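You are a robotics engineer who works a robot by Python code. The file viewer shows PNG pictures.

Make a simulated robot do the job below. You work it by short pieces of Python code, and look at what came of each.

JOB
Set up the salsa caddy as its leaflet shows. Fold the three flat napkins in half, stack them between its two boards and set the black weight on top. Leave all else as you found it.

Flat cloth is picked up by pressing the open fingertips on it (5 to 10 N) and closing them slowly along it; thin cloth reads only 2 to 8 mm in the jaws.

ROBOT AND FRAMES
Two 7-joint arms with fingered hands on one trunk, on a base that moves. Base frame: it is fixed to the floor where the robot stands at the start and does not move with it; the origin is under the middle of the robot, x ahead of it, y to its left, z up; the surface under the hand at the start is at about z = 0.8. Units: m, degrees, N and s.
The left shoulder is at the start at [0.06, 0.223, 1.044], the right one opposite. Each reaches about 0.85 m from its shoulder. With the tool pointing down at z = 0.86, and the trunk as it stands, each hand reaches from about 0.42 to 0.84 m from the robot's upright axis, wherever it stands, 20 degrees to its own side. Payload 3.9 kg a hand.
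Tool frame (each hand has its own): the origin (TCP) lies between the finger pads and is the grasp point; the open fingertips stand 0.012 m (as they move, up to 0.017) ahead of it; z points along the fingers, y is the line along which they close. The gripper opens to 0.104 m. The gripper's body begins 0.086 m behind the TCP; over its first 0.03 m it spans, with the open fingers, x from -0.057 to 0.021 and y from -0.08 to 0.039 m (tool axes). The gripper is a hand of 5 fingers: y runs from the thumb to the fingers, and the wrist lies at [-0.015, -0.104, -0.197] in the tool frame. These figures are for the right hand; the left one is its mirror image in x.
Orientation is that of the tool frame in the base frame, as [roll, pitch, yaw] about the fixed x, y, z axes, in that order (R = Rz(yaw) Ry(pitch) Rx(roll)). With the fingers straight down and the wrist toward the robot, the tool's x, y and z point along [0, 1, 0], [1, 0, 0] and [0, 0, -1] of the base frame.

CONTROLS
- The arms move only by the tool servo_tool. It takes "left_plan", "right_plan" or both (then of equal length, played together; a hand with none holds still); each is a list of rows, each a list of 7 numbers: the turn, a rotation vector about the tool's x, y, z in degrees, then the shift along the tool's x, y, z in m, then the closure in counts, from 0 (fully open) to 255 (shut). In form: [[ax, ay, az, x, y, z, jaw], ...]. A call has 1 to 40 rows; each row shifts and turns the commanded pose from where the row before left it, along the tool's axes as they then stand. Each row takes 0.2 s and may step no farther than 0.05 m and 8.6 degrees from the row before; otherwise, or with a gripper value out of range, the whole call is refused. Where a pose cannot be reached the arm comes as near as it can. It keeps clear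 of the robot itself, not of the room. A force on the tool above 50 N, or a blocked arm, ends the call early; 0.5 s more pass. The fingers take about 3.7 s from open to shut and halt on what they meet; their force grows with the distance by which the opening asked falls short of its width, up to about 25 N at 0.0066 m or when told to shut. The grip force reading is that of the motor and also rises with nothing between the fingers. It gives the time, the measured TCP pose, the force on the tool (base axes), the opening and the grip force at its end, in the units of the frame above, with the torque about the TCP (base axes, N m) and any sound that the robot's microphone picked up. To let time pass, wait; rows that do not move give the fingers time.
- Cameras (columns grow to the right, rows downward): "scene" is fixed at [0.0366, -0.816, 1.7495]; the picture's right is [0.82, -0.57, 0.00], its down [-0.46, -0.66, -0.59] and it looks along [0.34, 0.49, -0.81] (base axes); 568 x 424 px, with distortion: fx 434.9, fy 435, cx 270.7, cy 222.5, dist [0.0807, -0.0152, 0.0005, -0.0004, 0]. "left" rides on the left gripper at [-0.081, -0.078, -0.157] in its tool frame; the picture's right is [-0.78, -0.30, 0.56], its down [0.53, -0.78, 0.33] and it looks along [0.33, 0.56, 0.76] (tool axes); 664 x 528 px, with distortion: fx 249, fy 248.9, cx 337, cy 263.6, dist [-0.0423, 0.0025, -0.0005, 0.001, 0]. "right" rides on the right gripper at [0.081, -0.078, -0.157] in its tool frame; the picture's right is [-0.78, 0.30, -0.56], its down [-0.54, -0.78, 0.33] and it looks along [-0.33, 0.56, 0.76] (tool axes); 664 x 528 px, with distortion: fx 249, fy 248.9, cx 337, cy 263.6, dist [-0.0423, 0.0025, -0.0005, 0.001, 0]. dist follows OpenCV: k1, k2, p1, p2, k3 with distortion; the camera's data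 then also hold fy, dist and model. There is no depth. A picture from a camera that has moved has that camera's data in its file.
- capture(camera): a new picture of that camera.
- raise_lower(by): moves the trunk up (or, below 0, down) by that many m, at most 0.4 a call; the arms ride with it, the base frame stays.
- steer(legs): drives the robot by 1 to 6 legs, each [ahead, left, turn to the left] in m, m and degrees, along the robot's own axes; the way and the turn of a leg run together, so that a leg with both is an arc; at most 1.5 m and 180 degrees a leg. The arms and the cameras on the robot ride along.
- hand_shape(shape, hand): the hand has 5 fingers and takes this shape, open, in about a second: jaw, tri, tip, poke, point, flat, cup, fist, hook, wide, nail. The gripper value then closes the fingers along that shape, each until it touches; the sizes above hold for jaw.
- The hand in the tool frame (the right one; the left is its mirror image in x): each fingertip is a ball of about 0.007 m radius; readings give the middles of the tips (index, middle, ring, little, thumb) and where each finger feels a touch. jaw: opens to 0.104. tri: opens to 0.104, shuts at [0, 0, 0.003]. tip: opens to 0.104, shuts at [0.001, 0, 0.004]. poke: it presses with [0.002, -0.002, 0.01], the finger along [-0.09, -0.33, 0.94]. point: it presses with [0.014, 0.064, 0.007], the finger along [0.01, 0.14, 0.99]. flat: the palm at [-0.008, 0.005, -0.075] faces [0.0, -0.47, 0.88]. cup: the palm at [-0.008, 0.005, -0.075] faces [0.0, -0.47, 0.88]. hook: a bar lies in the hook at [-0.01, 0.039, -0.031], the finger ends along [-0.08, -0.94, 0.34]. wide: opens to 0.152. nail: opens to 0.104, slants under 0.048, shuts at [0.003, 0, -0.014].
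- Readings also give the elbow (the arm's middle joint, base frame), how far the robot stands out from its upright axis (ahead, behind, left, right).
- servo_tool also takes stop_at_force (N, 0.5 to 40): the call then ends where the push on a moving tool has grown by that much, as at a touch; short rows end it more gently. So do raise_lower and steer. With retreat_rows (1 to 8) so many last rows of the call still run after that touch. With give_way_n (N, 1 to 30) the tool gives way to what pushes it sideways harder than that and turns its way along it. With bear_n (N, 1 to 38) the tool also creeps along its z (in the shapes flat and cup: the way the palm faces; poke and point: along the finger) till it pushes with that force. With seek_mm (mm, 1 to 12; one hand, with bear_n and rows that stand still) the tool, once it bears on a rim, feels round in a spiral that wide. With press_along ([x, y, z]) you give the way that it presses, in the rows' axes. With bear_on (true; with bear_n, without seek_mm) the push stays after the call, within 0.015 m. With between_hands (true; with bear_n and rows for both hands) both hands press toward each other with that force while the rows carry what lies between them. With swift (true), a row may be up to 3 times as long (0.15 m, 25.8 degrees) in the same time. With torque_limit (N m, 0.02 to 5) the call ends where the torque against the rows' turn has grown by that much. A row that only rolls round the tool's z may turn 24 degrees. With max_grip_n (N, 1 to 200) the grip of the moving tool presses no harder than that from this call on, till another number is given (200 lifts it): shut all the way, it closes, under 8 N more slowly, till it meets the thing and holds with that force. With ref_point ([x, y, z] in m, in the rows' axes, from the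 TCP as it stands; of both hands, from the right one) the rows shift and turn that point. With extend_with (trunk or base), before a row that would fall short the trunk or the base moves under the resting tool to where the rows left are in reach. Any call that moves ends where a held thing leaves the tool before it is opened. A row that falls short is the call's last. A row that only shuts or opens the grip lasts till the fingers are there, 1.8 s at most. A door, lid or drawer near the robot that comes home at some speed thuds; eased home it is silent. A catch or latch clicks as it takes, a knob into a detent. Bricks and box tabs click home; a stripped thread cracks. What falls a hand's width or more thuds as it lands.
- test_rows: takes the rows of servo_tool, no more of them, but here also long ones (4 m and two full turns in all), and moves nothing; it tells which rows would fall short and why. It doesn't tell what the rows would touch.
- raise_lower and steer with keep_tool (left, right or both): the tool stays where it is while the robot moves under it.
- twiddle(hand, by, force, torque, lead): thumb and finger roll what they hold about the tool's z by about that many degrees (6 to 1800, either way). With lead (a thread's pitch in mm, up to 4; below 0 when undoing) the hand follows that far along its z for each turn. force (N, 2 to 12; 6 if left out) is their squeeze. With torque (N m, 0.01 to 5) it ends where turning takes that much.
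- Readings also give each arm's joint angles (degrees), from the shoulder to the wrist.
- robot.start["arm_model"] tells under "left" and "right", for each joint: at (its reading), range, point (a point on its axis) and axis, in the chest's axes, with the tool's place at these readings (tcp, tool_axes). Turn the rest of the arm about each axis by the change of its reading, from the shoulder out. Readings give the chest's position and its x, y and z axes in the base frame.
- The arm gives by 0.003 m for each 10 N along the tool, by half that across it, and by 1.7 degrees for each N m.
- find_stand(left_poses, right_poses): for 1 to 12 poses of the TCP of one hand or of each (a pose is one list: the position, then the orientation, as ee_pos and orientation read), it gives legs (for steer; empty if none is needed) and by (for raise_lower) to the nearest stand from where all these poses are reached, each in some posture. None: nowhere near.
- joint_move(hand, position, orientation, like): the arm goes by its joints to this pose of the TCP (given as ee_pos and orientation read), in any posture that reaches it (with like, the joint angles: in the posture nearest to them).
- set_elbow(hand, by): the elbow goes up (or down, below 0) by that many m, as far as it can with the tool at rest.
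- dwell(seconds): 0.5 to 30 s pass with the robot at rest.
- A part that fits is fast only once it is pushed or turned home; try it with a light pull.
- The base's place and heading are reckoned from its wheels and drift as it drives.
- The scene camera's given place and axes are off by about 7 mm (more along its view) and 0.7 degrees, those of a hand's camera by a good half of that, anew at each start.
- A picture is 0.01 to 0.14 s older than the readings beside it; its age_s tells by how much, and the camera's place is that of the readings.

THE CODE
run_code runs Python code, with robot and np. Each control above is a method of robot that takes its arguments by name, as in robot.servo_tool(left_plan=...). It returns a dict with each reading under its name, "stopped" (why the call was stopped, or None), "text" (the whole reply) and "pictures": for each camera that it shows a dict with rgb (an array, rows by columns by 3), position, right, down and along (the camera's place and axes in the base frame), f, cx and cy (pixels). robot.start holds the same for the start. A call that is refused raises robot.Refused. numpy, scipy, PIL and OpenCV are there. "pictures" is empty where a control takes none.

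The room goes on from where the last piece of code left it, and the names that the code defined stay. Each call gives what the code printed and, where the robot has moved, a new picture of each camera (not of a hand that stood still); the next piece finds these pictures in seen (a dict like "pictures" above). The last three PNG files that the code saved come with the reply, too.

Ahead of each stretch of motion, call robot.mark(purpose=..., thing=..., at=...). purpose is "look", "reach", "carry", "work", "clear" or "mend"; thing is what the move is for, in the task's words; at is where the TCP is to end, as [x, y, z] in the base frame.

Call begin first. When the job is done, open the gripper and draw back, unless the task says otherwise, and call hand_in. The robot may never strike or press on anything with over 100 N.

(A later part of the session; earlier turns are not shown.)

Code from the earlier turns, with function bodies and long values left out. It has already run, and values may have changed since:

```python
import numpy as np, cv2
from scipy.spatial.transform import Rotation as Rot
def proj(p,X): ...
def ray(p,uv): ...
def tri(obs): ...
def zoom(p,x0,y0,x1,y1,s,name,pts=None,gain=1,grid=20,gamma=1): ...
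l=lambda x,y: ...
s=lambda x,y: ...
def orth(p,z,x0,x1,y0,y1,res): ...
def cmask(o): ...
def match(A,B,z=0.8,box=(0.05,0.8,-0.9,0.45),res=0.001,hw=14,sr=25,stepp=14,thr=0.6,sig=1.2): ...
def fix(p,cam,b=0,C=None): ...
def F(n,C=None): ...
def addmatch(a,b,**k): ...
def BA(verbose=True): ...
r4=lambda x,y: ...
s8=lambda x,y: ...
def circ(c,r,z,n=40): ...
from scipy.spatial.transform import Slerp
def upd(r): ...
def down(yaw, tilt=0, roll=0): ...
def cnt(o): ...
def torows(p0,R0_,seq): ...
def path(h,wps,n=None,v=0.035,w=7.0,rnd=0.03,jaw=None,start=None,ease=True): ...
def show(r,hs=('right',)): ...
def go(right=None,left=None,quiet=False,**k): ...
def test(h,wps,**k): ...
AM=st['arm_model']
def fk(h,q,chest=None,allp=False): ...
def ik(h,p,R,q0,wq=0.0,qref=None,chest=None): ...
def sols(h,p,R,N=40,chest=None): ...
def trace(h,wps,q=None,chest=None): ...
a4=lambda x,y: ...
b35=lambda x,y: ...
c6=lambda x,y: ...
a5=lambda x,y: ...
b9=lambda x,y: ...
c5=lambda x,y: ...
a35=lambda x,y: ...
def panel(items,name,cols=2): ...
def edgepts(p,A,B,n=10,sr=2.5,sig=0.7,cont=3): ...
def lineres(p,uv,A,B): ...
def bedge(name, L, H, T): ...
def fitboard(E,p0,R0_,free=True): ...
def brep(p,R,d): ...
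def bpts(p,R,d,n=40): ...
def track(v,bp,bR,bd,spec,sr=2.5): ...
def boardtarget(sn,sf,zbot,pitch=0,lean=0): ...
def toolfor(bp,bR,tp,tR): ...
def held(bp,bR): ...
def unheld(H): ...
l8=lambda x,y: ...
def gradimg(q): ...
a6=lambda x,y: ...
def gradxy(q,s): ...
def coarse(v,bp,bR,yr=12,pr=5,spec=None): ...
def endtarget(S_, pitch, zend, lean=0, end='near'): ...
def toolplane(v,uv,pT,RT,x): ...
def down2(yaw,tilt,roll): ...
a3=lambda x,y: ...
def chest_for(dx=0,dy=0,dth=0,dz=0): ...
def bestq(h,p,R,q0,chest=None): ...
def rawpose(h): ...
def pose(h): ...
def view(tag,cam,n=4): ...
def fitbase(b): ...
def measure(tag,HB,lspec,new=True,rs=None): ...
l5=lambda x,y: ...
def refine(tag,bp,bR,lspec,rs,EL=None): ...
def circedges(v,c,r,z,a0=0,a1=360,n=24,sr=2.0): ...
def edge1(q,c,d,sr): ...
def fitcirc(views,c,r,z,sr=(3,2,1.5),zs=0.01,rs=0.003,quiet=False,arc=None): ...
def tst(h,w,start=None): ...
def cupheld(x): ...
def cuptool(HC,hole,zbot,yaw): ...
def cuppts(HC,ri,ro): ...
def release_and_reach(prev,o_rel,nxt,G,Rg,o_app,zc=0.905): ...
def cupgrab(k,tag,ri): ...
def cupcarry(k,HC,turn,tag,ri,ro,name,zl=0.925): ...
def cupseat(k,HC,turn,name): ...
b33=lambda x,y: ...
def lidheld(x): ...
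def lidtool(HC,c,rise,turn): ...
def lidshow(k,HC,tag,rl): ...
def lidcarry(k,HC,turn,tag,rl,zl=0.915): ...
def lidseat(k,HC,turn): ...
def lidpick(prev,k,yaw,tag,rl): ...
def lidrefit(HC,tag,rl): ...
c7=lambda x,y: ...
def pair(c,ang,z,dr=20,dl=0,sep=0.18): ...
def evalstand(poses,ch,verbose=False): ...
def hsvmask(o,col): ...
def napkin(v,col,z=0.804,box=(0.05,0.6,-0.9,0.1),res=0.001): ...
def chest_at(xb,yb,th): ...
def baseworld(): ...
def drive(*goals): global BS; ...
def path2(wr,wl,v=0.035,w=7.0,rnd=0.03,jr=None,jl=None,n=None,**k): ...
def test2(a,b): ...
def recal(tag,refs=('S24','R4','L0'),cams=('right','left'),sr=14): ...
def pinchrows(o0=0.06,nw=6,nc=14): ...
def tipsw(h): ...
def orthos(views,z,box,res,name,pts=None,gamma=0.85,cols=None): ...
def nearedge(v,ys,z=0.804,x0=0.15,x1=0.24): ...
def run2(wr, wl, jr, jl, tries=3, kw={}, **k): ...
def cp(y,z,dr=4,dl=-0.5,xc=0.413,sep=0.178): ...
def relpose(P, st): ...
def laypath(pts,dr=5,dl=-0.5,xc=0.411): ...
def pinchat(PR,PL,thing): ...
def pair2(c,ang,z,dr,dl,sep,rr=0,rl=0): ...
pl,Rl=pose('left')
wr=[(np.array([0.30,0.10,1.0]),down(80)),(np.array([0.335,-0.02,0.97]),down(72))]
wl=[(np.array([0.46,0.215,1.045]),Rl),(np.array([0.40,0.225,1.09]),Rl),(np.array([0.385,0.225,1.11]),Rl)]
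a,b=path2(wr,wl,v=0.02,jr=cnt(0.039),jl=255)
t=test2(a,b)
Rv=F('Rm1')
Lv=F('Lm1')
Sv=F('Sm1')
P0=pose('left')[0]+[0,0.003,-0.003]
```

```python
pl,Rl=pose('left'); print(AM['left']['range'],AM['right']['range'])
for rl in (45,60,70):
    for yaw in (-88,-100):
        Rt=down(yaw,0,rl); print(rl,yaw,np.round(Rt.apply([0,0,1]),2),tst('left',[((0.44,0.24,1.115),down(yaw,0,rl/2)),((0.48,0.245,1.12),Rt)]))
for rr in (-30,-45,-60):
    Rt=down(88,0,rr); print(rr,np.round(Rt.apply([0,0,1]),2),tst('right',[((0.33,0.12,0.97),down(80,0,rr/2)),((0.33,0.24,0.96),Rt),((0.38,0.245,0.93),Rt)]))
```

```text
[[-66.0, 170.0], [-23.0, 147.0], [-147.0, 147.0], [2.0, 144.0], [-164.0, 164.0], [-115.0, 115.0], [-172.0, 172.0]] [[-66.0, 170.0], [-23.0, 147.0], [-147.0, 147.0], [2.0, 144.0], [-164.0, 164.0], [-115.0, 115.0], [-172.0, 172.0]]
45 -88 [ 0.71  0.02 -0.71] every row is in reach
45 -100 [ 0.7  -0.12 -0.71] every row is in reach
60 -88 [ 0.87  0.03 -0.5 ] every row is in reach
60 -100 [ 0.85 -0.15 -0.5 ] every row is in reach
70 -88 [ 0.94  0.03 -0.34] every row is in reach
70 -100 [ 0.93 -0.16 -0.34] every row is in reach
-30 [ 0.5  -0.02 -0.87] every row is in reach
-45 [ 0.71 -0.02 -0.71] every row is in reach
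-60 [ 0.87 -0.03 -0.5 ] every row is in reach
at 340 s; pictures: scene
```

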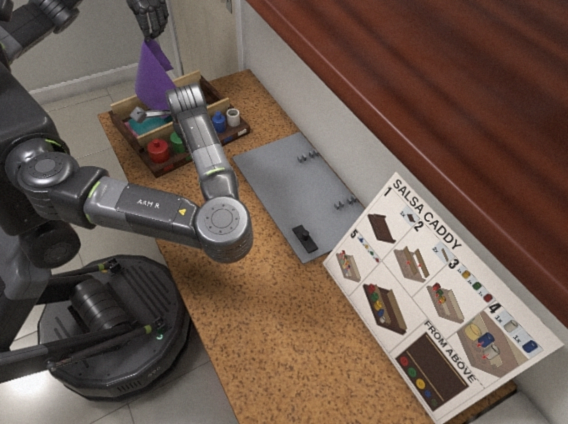

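```python
robot.mark(purpose='mend',thing='purple napkin',at=[0.47,0.25,1.13])
rows=path('left',[((0.42,0.24,1.12),down(-90,0,33)),((0.47,0.25,1.13),down(-92,0,66))],v=0.02,w=6,jaw=255)
r=go(left=rows)
view('Rm2','right',6); view('Lm2','left',6); view('Sm2','scene',6)
zoom(F('Rm2'),300,0,560,240,4,'a.png',gamma=0.55); zoom(F('Sm2'),120,0,240,130,7,'c.png',gamma=0.6)
```

```text
t 343.0 stopped None
left [0.4623, 0.2582, 1.1299] [-180.0, -66.0, -1.2] F [0.3, 0.2, 0.3] T [0.02, 0.12, -0.01] open 0.0 grip 6.6 
  q [66.0, 46.7, -32.4, 119.7, 73.6, -60.6, -62.4] elb [0.141, 0.544, 1.03]
  | left joints allow a turn about the tool's z of: [220.0, -100.0]
at 346 s; pictures: scene, left, a.png, c.png
```

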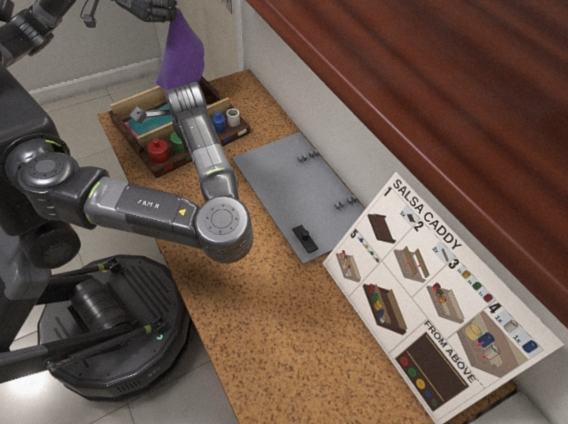

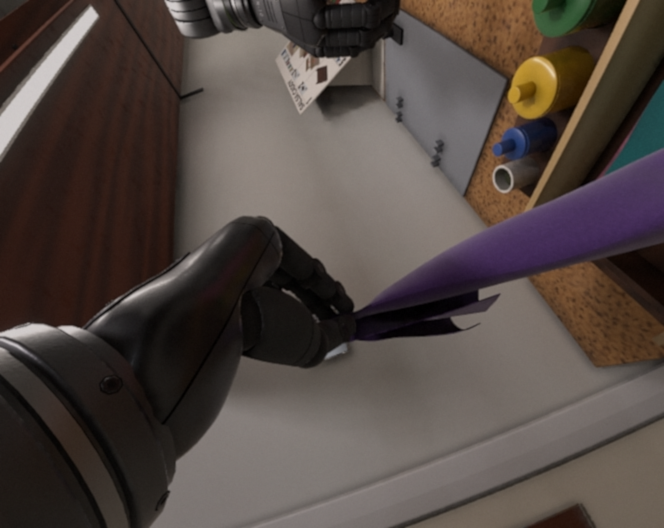

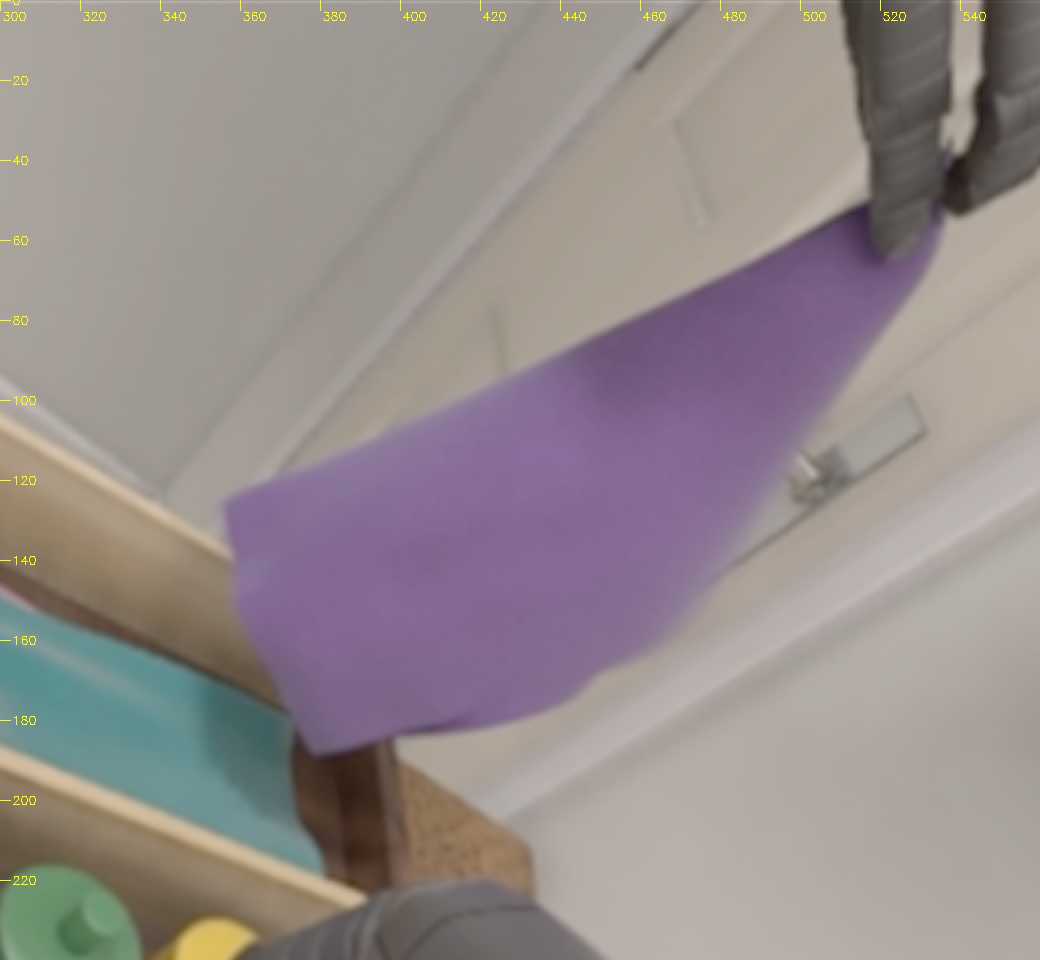

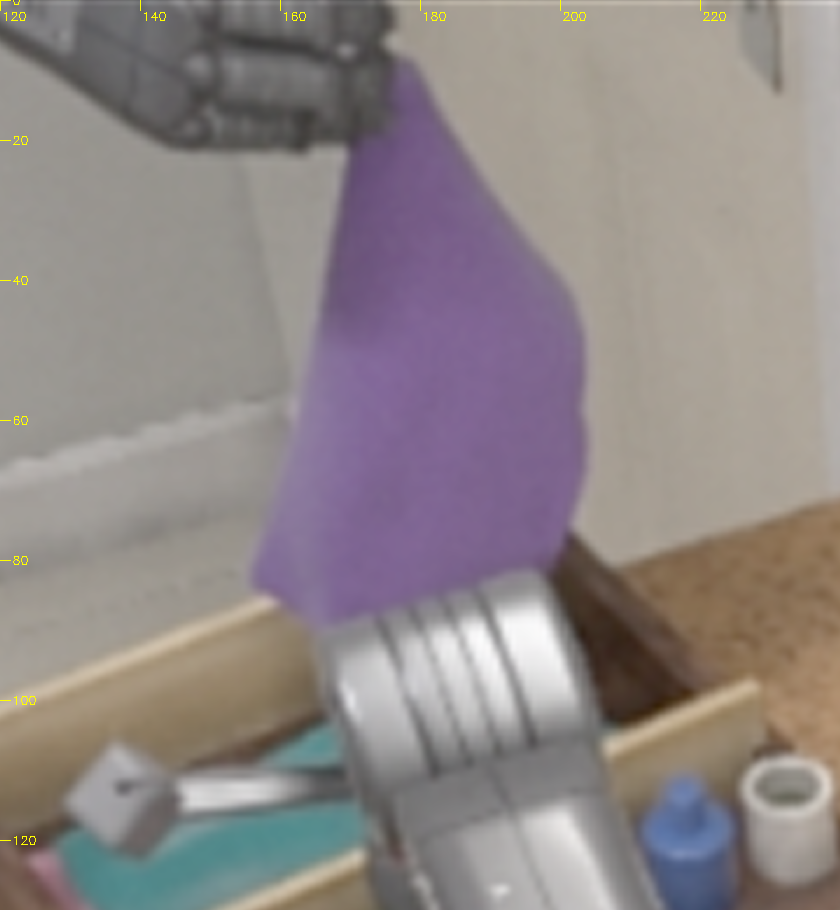

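```python
Rv=F('Rm2'); Lv=F('Lm2'); Sv=F('Sm2'); P0=pose('left')[0]; print(P0)
E=tri([(Rv,(355.5,125)),(Sv,(155.8,83))]); print('fold end',E,np.linalg.norm(E[0]-P0))
d=ray(Rv,(355.5,125))[0]
for t in (0.40,0.42,0.44,0.46,0.48):
    X=Rv['position']+d*t; print(t,np.round(X,3),round(np.linalg.norm(X-P0),3),np.round(proj(Sv,X),1),np.round(proj(Lv,X),0),np.round(proj(Lv,P0+0.7*(X-P0)),0))
d=ray(Rv,(378,188))[0]
for t in (0.42,0.44,0.46,0.48,0.5):
    X=Rv['position']+d*t; print('corner',np.round(X,3),round(np.linalg.norm(X-P0),3),round(np.linalg.norm(X-E[0]),3))
zoom(Lv,330,110,664,380,3,'b.png',gamma=0.55,pts=[P0+k*(E[0]-P0) for k in np.linspace(0,1,11)])
```

```text
[0.4696 0.2502 1.1299]
fold end (array([0.3979, 0.3007, 0.9205]), [array([0.1, 0.3]), array([-0.1, -0.1])]) 0.22702516863991198
0.4 [0.376 0.254 0.948] 0.204 [154.1  85.9] [653. 107.] [532. 187.]
0.42 [0.383 0.27  0.939] 0.211 [154.6  84.9] [689. 132.] [553. 202.]
0.44 [0.391 0.286 0.93 ] 0.218 [155.1  83.8] [727. 157.] [575. 218.]
0.46 [0.398 0.302 0.92 ] 0.227 [155.6  82.8] [764. 183.] [597. 235.]
0.48 [0.405 0.318 0.911] 0.238 [156.   81.8] [803. 211.] [619. 252.]
corner [0.452 0.206 0.908] 0.227 0.11
corner [0.462 0.219 0.897] 0.235 0.106
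corner [0.473 0.232 0.886] 0.244 0.107
corner [0.484 0.246 0.875] 0.255 0.111
corner [0.494 0.259 0.865] 0.266 0.119
at 346 s; pictures: b.png
```

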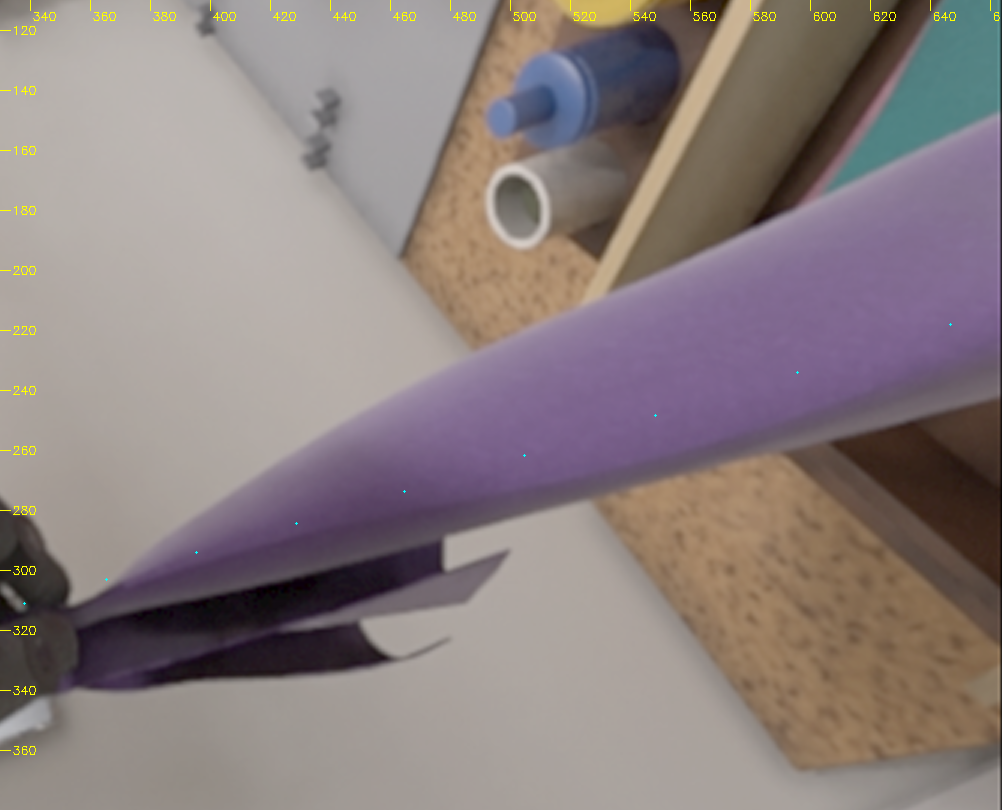

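```python
nw=np.array([1,-0.109,0]); w0=np.array([0.7165,-0.0685,0])
for uv in [(180,120),(175,230)]:
    d=ray(Lv,uv)[0]; t=(w0-Lv['position'])@nw/(d@nw); print('cabinet/wall',Lv['position']+d*t)
d=ray(Rv,(358,147))[0]
for t in (0.41,0.43,0.45):
    X=Rv['position']+d*t; print('bulge',np.round(X,3),round(np.linalg.norm(X-P0),3),round(np.linalg.norm(X-E[0]),3))
off=E[0]-P0
for dl_,yr,rr in ((30,62,-50),(35,60,-55),(25,58,-50)):
    e=np.array([0.385,0.20,0.94]); o=Rot.from_euler('z',dl_,degrees=True).apply(off); L=e-o
    Rg=down(yr,0,rr); g=e-0.02*o/np.linalg.norm(o); pre=g-0.06*Rg.apply([0,0,1])
    a,b=path2([(pre+[0,-0.06,0.0],down(68,0,rr*0.7)),(pre,Rg),(g+0.012*Rg.apply([0,0,1]),Rg)],[(L,down(-92+dl_,0,66))],v=0.025,w=6,jr=cnt(0.05),jl=255)
    print(dl_,yr,rr,np.round(L,3),len(a),test2(a,b).split('\n')[0][:400])
```

```text
cabinet/wall [ 0.634  -0.8251  1.4948]
cabinet/wall [ 0.697  -0.247   1.4931]
bulge [0.397 0.243 0.927] 0.215 0.058
bulge [0.405 0.258 0.917] 0.223 0.043
bulge [0.413 0.274 0.907] 0.231 0.034
30 62 -50 [0.472 0.192 1.149] 17 every row is in reach
35 60 -55 [0.473 0.2   1.149] 17 every row is in reach
25 58 -50 [0.471 0.184 1.149] 17 every row is in reach
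at 346 s; pictures: scene
```

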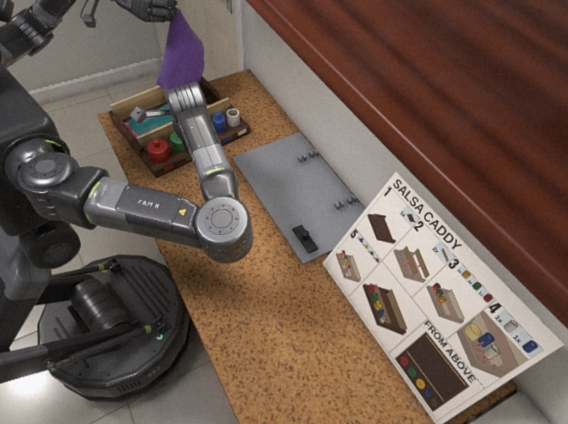

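```python
dl_,yr,rr=35,60,-55
e=np.array([0.385,0.20,0.945]); o=Rot.from_euler('z',dl_,degrees=True).apply(off); L=e-o
Rg=down(yr,0,rr); g=e-0.02*o/np.linalg.norm(o); pre=g-0.065*Rg.apply([0,0,1]); print(g,pre,L)
robot.mark(purpose='mend',thing='purple napkin',at=g.tolist())
a,b=path2([(pre+[-0.01,-0.08,0.0],down(66,0,rr*0.7)),(pre,Rg)],[(L,down(-92+dl_,0,66))],v=0.022,w=5,jr=cnt(0.05),jl=255)
t=test2(a,b); print(len(a),t.split('\n')[0])
if t.startswith('every'):
    r=go(right=a,left=b)
    view('Rm3','right',6); view('Lm3','left',6); view('Sm3','scene',6)
    zoom(F('Sm3'),100,0,240,150,6,'c.png',gamma=0.6)
```

```text
[0.3927 0.2    0.9634] [0.3466 0.2266 1.0007] [0.4727 0.1997 1.1544]
15 every row is in reach
t 350.5 stopped None
right [0.3351, 0.2339, 1.0016] [-180.0, 55.1, 152.3] F [1.1, 0.1, -0.5] T [0.01, 0.04, 0.02] open 0.049 grip 0.0 
  q [109.4, -11.3, -98.4, 111.6, -137.1, 102.4, -132.1] elb [0.314, -0.031, 1.206]
left [0.4671, 0.2076, 1.1545] [-180.0, -65.8, 34.1] F [0.2, 0.4, 0.3] T [-0.06, 0.12, -0.05] open 0.0 grip 7.3 
  q [82.0, 22.9, -50.4, 122.4, 27.7, -97.2, -19.9] elb [0.246, 0.44, 1.073]
  | left joints allow a turn about the tool's z of: [160.0, -20.0]
  | right joints allow a turn about the tool's z of: [30.0, -30.0]
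at 351 s; pictures: scene, right, left, c.png
```

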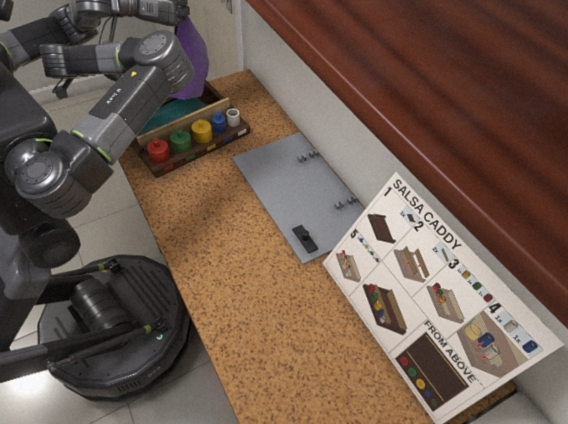

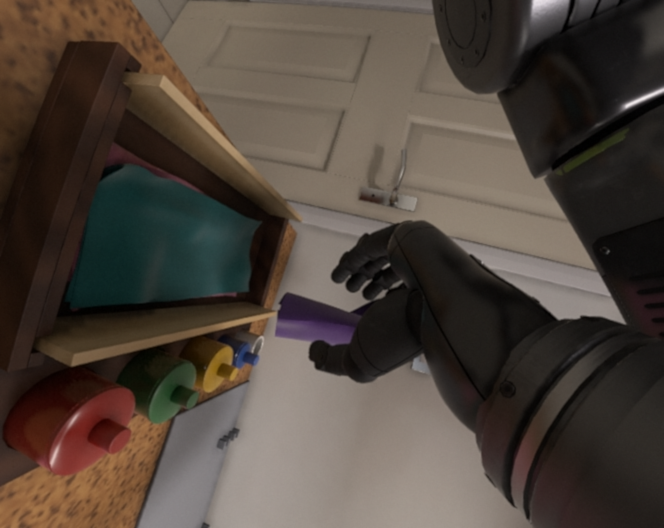

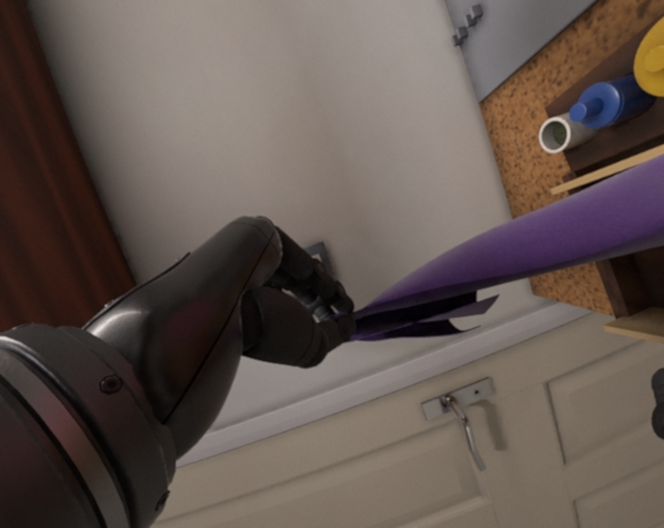

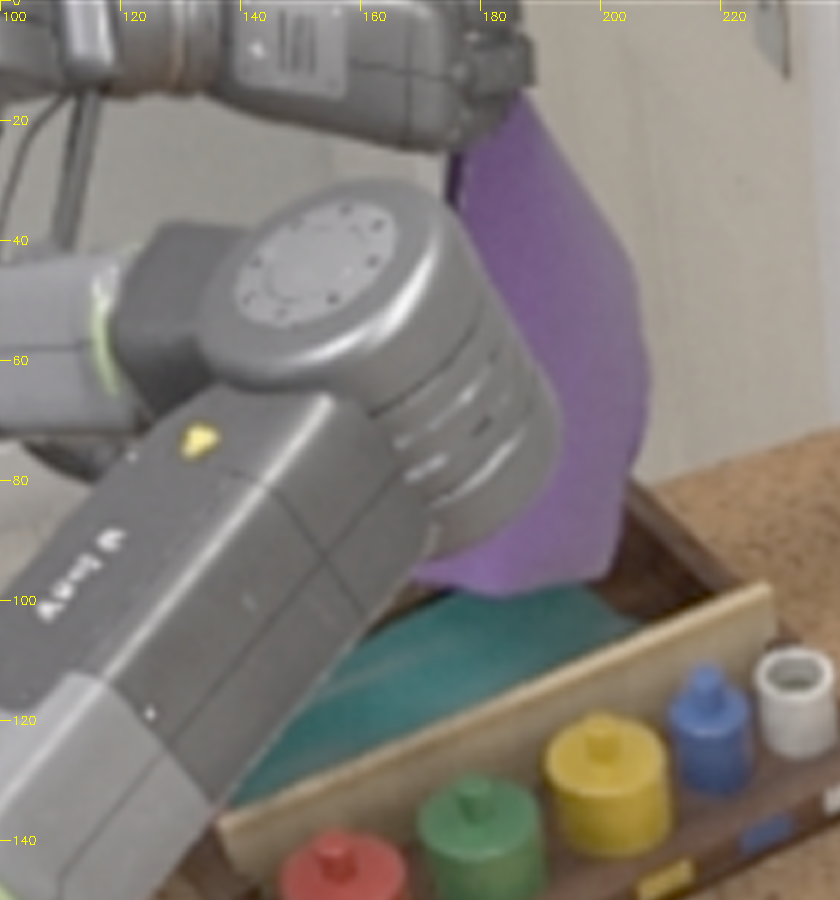

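```python
R3=F('Rm3'); L3=F('Lm3'); S3=F('Sm3')
pl,Rl=pose('left'); Rrel=Rl*down(-92,0,66).inv()
Enow=pl+Rrel.apply(E[0]-P0); Cn=pl+Rrel.apply(np.array([0.484,0.246,0.875])-P0); Bn=pl+Rrel.apply(np.array([0.409,0.266,0.912])-P0)
print(Enow,Bn,Cn,np.round(proj(R3,np.array([Enow,Bn,Cn])),1))
zoom(R3,255,255,385,375,8,'a.png',gamma=0.5,pts=[Enow,Bn,Cn]+[Enow+k*(pl-Enow) for k in (0.1,0.2,0.3)])
def moved(p):
    q=dict(p); q['position']=pl+Rrel.apply(p['position']-P0)
    for k in ('right','down','along'): q[k]=Rrel.apply(p[k])
    return q
print(R3.keys())
```

```text
[0.3852 0.1993 0.9454] [0.4142 0.1772 0.9368] [0.4869 0.2039 0.8996] [[277.9 320.9]
 [274.8 335.7]
 [275.4 302. ]]
dict_keys(['position', 'right', 'down', 'along', 'f', 'cx', 'cy', 'fy', 'dist', 'model', 'age_s', 'rgb'])
at 351 s; pictures: a.png
```

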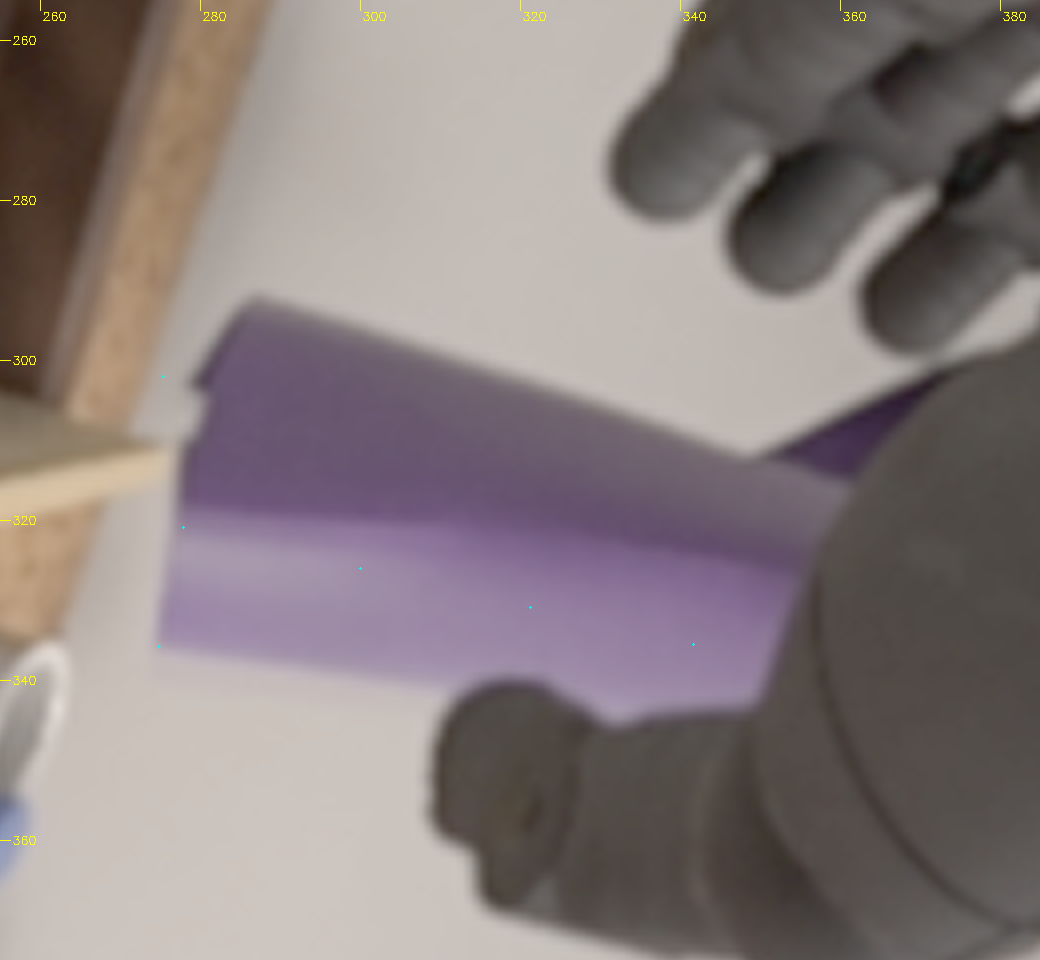

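```python
print(R3['position'])
for uv in [(278,319),(286,292),(275,336)]:
    d=ray(R3,uv)[0]; print(uv,'heading',np.degrees(np.arctan2(d[1],d[0])))
    for t in (0.22,0.24,0.26,0.28,0.30):
        X=R3['position']+d*t; print('   ',np.round(X,3),round(np.linalg.norm(X-pl),3),round(np.linalg.norm(X-Enow),3))
print(tri([(R3,(278,319.5)),(moved(F('Rm2')),(355.5,125)),(moved(F('Sm2')),(155.8,83))]))
```

```text
[0.1438 0.246  1.0269]
(278, 319) heading -10.544949317969904
    [0.349 0.208 0.957] 0.233 0.039
    [0.368 0.204 0.951] 0.23 0.019
    [0.386 0.201 0.945] 0.227 0.002
    [0.405 0.197 0.938] 0.227 0.021
    [0.424 0.194 0.932] 0.228 0.041
(286, 292) heading -4.065031096304134
    [0.352 0.231 0.956] 0.235 0.048
    [0.371 0.23  0.95 ] 0.231 0.034
    [0.389 0.229 0.944] 0.229 0.03
    [0.408 0.227 0.937] 0.229 0.037
    [0.427 0.226 0.931] 0.23 0.052
(275, 336) heading -14.321456589667546
    [0.347 0.194 0.96 ] 0.233 0.041
    [0.365 0.19  0.953] 0.229 0.024
    [0.384 0.185 0.947] 0.226 0.015
    [0.402 0.18  0.941] 0.226 0.026
    [0.42  0.175 0.935] 0.227 0.044
(array([0.385 , 0.2004, 0.9448]), [array([-0.3,  0.2]), array([0.1, 0.3]), array([-0.1, -0.2])])
at 351 s; pictures: none, as the robot has not moved
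```

```python
e=np.array([0.385,0.2004,0.9448]); o35=e-pl
Rz=Rot.from_euler('z',-22,degrees=True); o=Rz.apply(o35); L=e-o; RL=Rz*Rl
c=-o/np.linalg.norm(o)                       # up the ridge
Rg=down(70,0,-57); zt=Rg.apply([0,0,1]); yt=Rg.apply([0,1,0])
n=np.cross(yt,c); n*=np.sign(n@zt); n/=np.linalg.norm(n)   # into the V
g=e+0.024*c+0.017*n-0.003*zt; print(c,n,zt,g,L)
robot.mark(purpose='mend',thing='purple napkin',at=g.tolist())
a,b=path2([(g-0.06*zt,Rg),(g-0.035*zt,Rg)],[(L,RL)],v=0.015,w=4,jr=cnt(0.05),jl=255)
a2=path('right',[(g,Rg)],v=0.01,jaw=cnt(0.05),start=(g-0.035*zt,Rg)); b2=[[0,0,0,0,0,0,255]]*len(a2)
t=test2(a+a2,b+b2); print(len(a),len(a2),t.split('\n')[0])
if t.startswith('every'):
    r=go(right=a+a2,left=b+b2)
    view('Rm4','right',6); view('Lm4','left',4)
    zoom(F('Rm4'),255,235,415,385,6.5,'a.png',gamma=0.5,pts=[e,g]); print(tipsw('right'))
```

```text
[ 0.3589 -0.1491  0.9214] [ 0.8659 -0.3152 -0.3884] [ 0.7881 -0.2868 -0.5446] [0.406  0.1923 0.9619] [0.4667 0.1665 1.1545]
8 5 every row is in reach
t 354.6 stopped None
right [0.3992, 0.1998, 0.9612] [-180.0, 56.6, 161.2] F [1.1, 0.0, -0.4] T [0.02, 0.05, 0.04] open 0.049 grip 0.0 
  q [105.7, 2.5, -107.2, 116.8, -150.7, 87.1, -137.6] elb [0.34, -0.107, 1.185]
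left [0.4609, 0.1749, 1.1545] [179.7, -65.8, 12.4] F [0.2, 0.5, 0.3] T [-0.02, 0.12, -0.04] open 0.0 grip 6.9 
  q [77.5, 28.2, -43.7, 123.7, 44.6, -79.3, -33.7] elb [0.226, 0.467, 1.055]
  | left joints allow a turn about the tool's z of: [180.0, -60.0]
  | right joints allow a turn about the tool's z of: [50.0, -40.0]
[[0.416  0.222  0.9541]
 [0.426  0.2203 0.968 ]
 [0.4306 0.2182 0.9841]
 [0.43   0.2216 1.0026]
 [0.3968 0.1609 0.9602]]
at 355 s; pictures: scene, right, left, a.png
```

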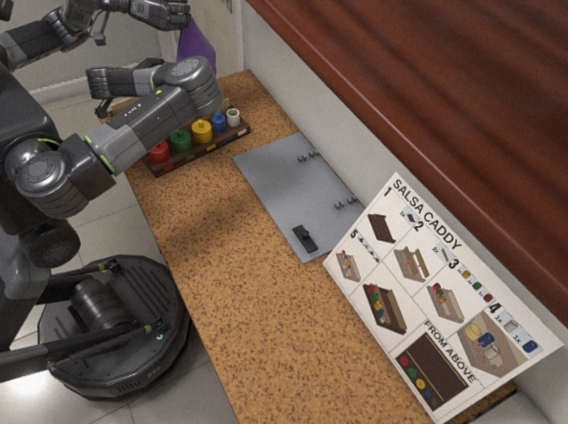

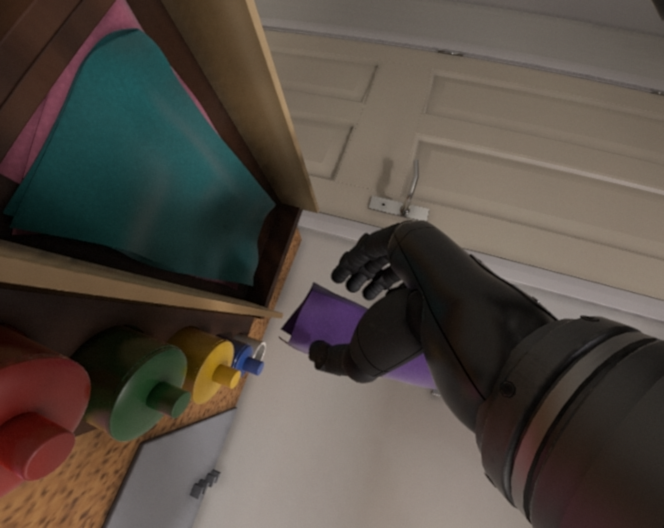

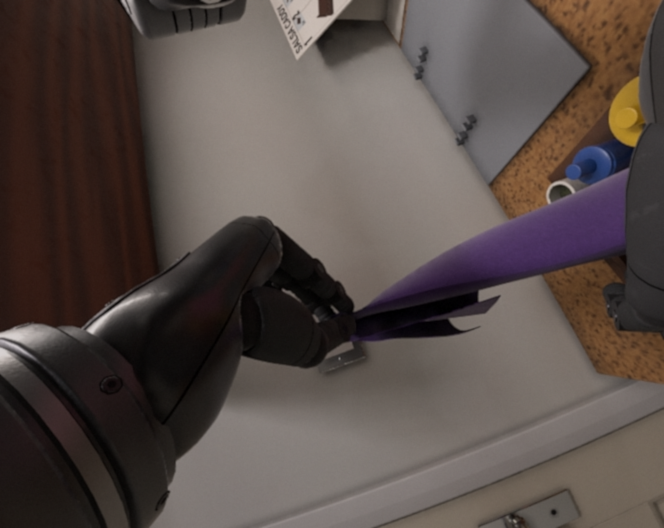

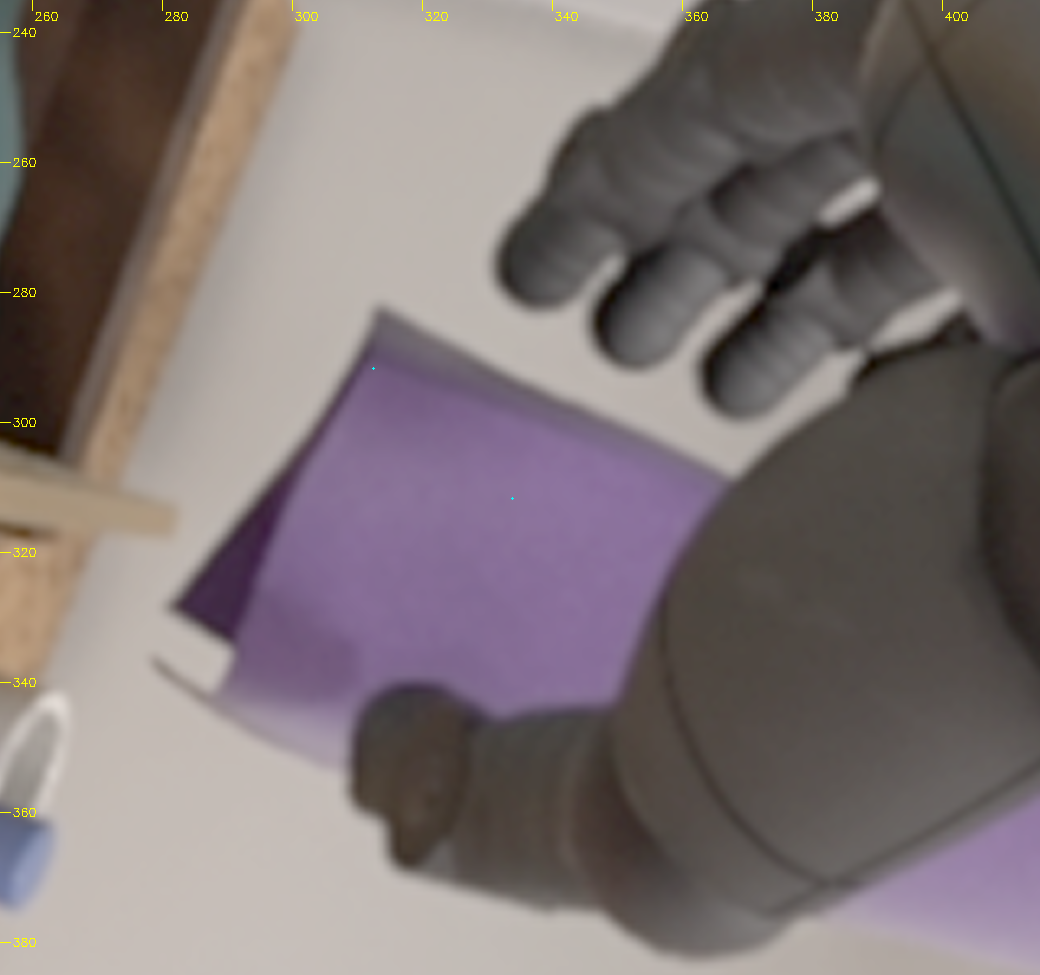

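```python
r=go(right=[[0,0,0,0,0,0,255]]*3,max_grip_n=9)
view('Rm5','right',6)
zoom(F('Rm5'),255,235,415,385,6.5,'a.png',gamma=0.5); print(tipsw('right'),tipsw('left'))
```

```text
t 357.8 stopped None
right [0.3993, 0.1999, 0.9616] [179.8, 56.7, 161.0] F [1.1, -0.1, -0.1] T [0.02, 0.04, 0.06] open 0.0 grip 8.3 
  q [105.7, 2.5, -107.2, 116.8, -150.7, 87.1, -137.6] elb [0.34, -0.107, 1.185]
  | right joints allow a turn about the tool's z of: [50.0, -40.0]
[[0.4063 0.1969 0.9542]
 [0.4172 0.1928 0.9674]
 [0.4203 0.1868 0.9842]
 [0.4195 0.1905 1.004 ]
 [0.4056 0.1818 0.9601]] [[0.4691 0.1643 1.1478]
 [0.4751 0.1691 1.163 ]
 [0.4783 0.1688 1.1799]
 [0.4741 0.1659 1.1984]
 [0.4671 0.1775 1.1526]]
at 361 s; pictures: scene, right, a.png
```

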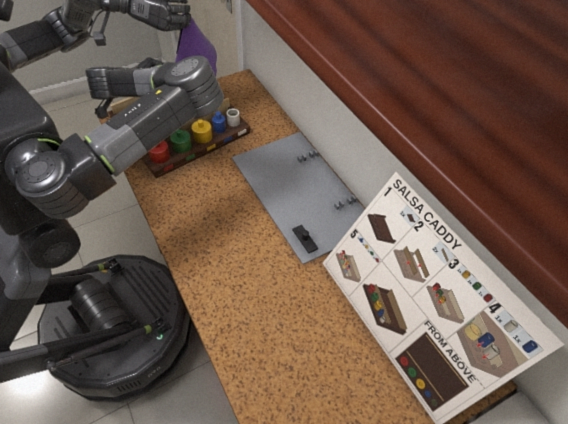

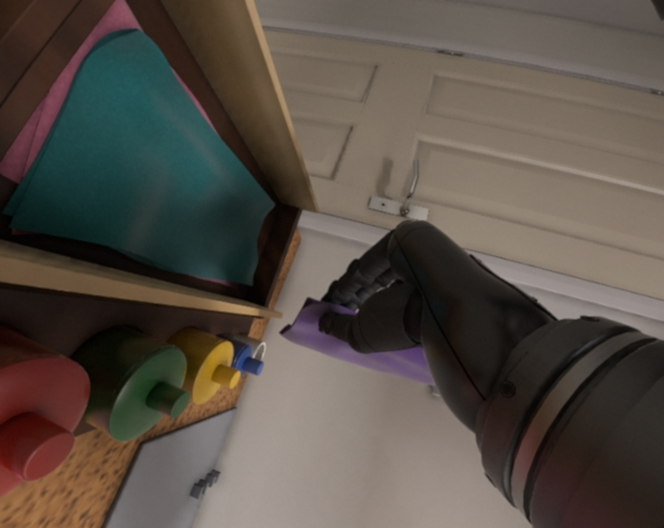

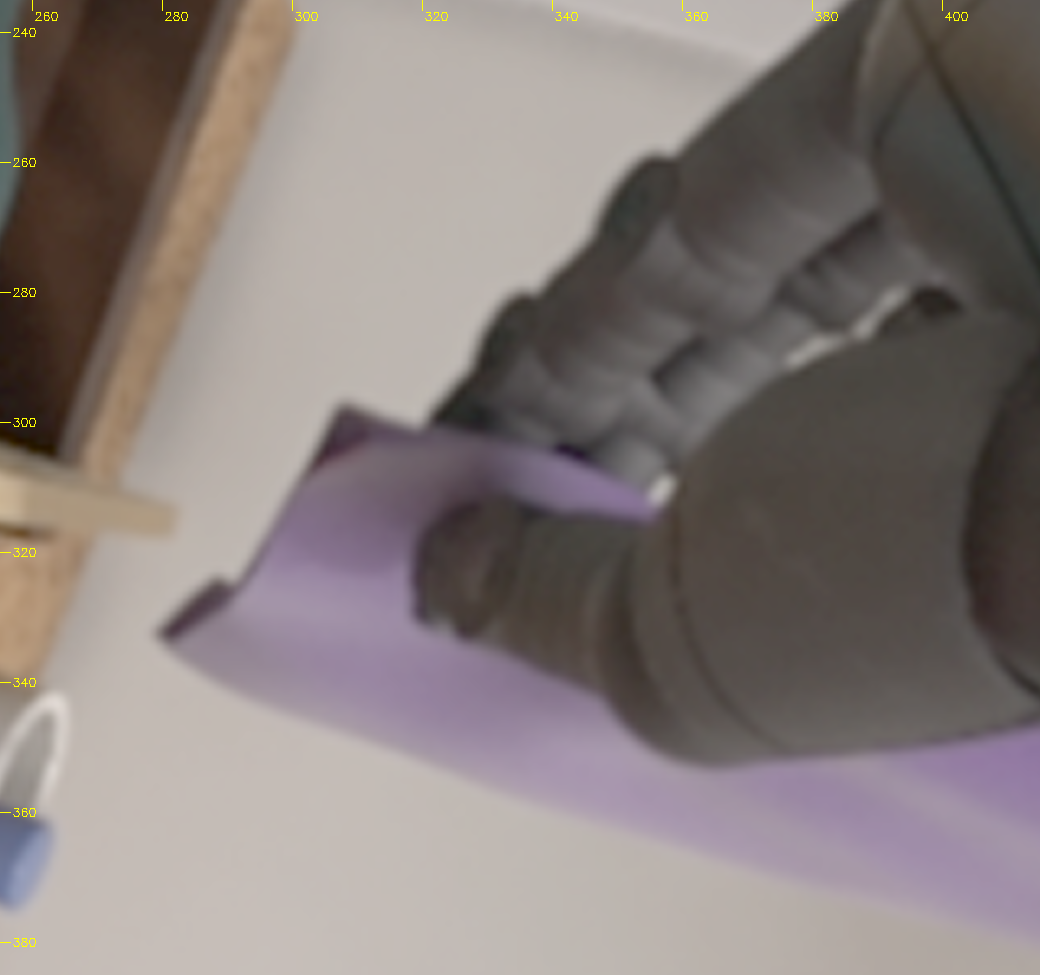

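```python
pr,Rr=pose('right'); pl,Rl=pose('left'); ct=np.array([0,0,0.003])
cr,cl=pr+Rr.apply(ct),pl+Rl.apply(ct); D=np.linalg.norm(cl-cr); u=(cl-cr)/D
el0,hd0=np.arcsin(u[2]),np.arctan2(u[1],u[0]); m0=(cr+cl)/2; m1=np.array([0.401,0.225,1.03]); print(D,np.degrees([el0,hd0]),m0)
RR1,RL1=down(1.8+85),down(1.8-90.5); sr=Slerp([0,1],Rot.concatenate([Rr,RR1])); sl=Slerp([0,1],Rot.concatenate([Rl,RL1]))
N=20; qa=[];qb=[]
for i in range(1,N+1):
    s=0.5-0.5*np.cos(np.pi*i/N); el=el0*(1-s); hd=hd0+(np.radians(1.8)-hd0)*s
    m=m0+(m1-m0)*s+np.array([0,0.012,0.02])*np.sin(np.pi*s); d=np.array([np.cos(el)*np.cos(hd),np.cos(el)*np.sin(hd),np.sin(el)])*(D-0.002*np.sin(np.pi*s))/2
    qa.append((m-d-sr(s).apply(ct),sr(s),255)); qb.append((m+d-sl(s).apply(ct),sl(s),255))
a,b=torows(pr,Rr,qa),torows(pl,Rl,qb); t=test2(a,b); print(t.split('\n')[0])
robot.mark(purpose='mend',thing='purple napkin',at=qa[-1][0].tolist())
if t.startswith('every'):
    r=go(right=a,left=b)
    view('Rm6','right',4); view('Lm6','left',4)
    zoom(F('Rm6'),230,250,470,440,4.2,'a.png',gamma=0.6); zoom(F('Lm6'),290,110,664,400,2.8,'b.png',gamma=0.6)
```

```text
0.20430328897953773 [ 71.0386 -21.9742] [0.4387 0.1798 1.0566]
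every row is in reach
t 365.6 stopped None
right [0.2924, 0.2265, 1.0322] [-179.8, 0.3, 178.0] F [0.9, 0.8, -0.8] T [-0.03, 0.02, 0.02] open 0.0 grip 9.0 
  q [98.6, 13.4, -75.2, 107.2, -91.2, 68.3, -164.3] elb [0.348, -0.169, 1.156]
left [0.4958, 0.2362, 1.0338] [180.0, -0.2, 2.6] F [-1.1, -0.2, 0.4] T [0.01, -0.01, 0.02] open 0.0 grip 7.2 
  q [82.6, 19.0, -40.8, 64.4, 89.3, -102.8, -51.7] elb [0.256, 0.422, 1.078]
  | left joints allow a turn about the tool's z of: [40.0, -210.0]
  | right joints allow a turn about the tool's z of: [140.0, 0.0]
at 366 s; pictures: scene, right, left, a.png, b.png
```

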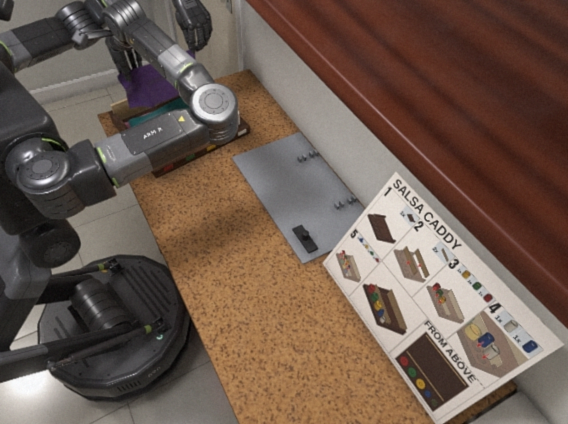

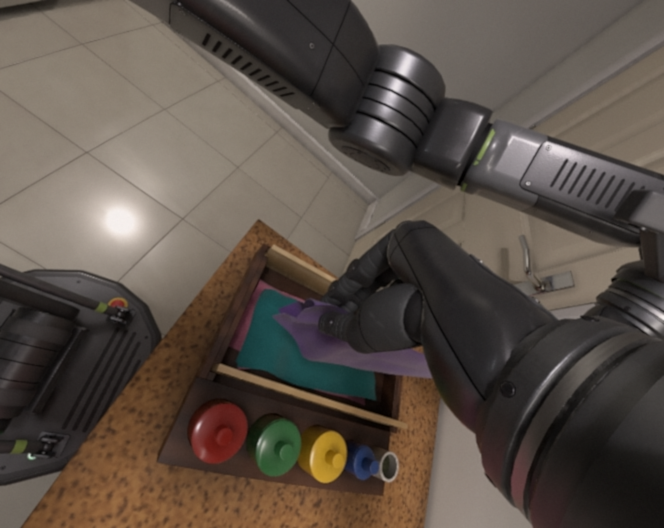

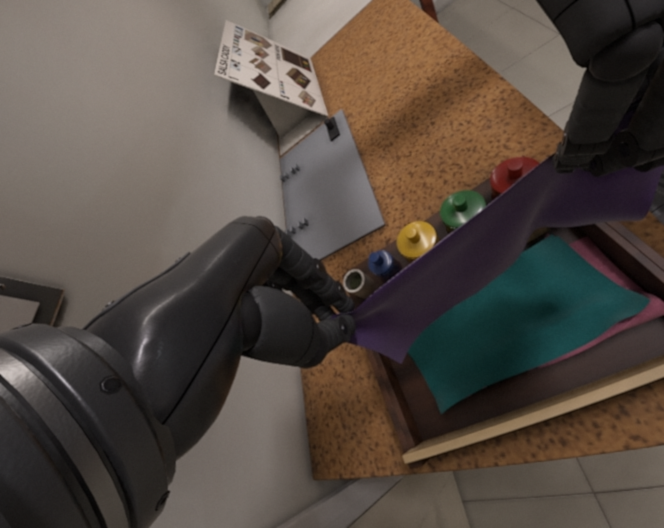

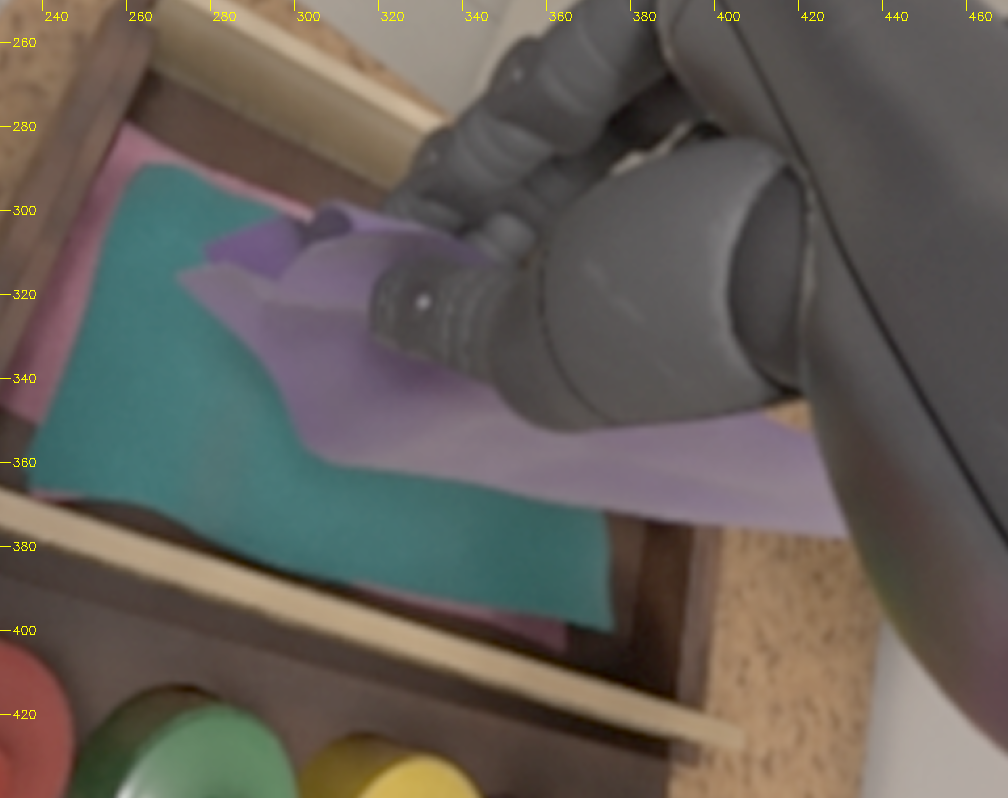

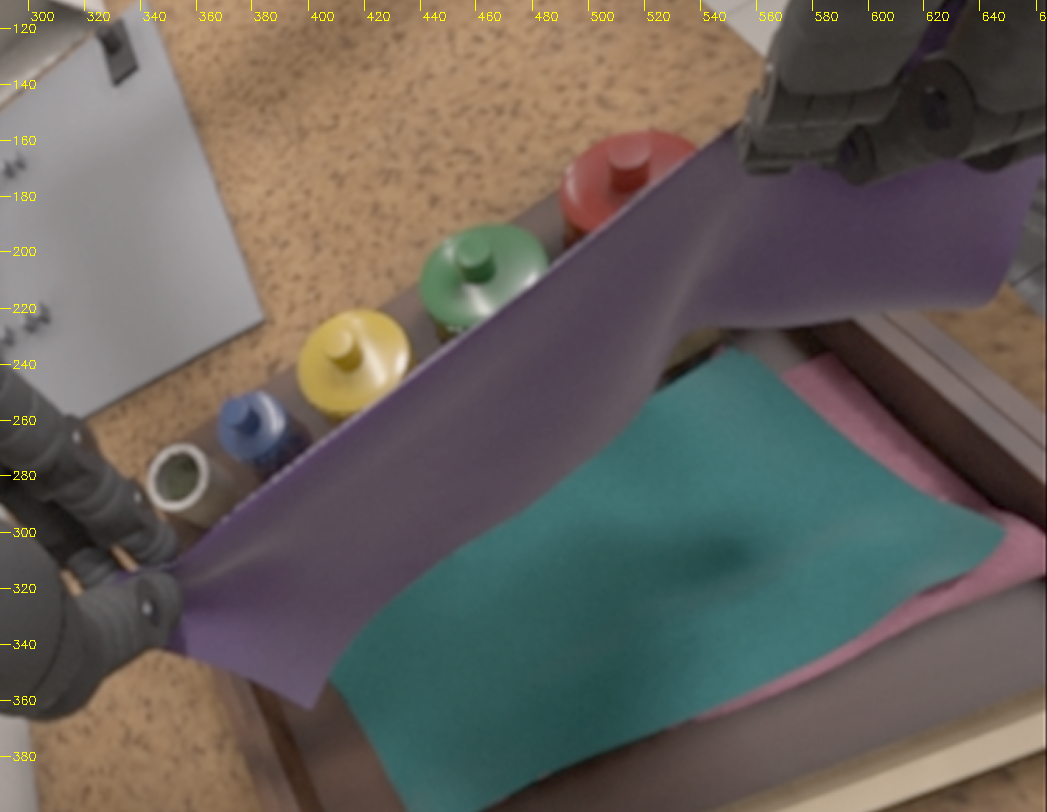

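```python
sep=0.2032
pts=[(0.22,1.0),(0.216,0.976),(0.19,0.958),(0.19,0.94),(0.217,0.920),(0.240,0.902),(0.266,0.873),(0.282,0.851),(0.288,0.843)]
wr,wl=laypath(pts,xc=0.402)
robot.mark(purpose='carry',thing='purple napkin',at=wr[-1][0].tolist())
a,b=path2(wr,wl,v=0.012,rnd=0.008,jr=255,jl=255); t=test2(a,b); print(len(a),t.split('\n')[0])
if t.startswith('every'):
    r=go(right=a,left=b)
    view('Rc10','right',3); view('Lc10','left',3)
    orthos(['Rc10','Lc10'],0.828,(0.23,0.60,0.10,0.40),0.0005,'a.png',pts=[pose('right')[0],pose('left')[0]],gamma=0.65)
```

```text
26 every row is in reach
t 371.8 stopped None
right [0.2922, 0.2905, 0.8438] [179.9, -0.2, 177.6] F [1.3, 0.6, -0.7] T [-0.02, 0.02, 0.02] open 0.0 grip 9.4 
  q [80.1, 4.4, -90.4, 96.9, -113.8, 54.1, -164.3] elb [0.336, -0.118, 1.046]
left [0.496, 0.3011, 0.843] [179.9, -0.2, 2.2] F [-1.2, -0.3, 0.4] T [0.0, 0.02, 0.0] open 0.0 grip 7.4 
  q [64.1, 25.1, -41.3, 61.2, 84.4, -92.1, -71.7] elb [0.21, 0.449, 0.988]
  | left joints allow a turn about the tool's z of: [50.0, -130.0]
  | right joints allow a turn about the tool's z of: [110.0, 0.0]
at 372 s; pictures: scene, right, left, a.png
```

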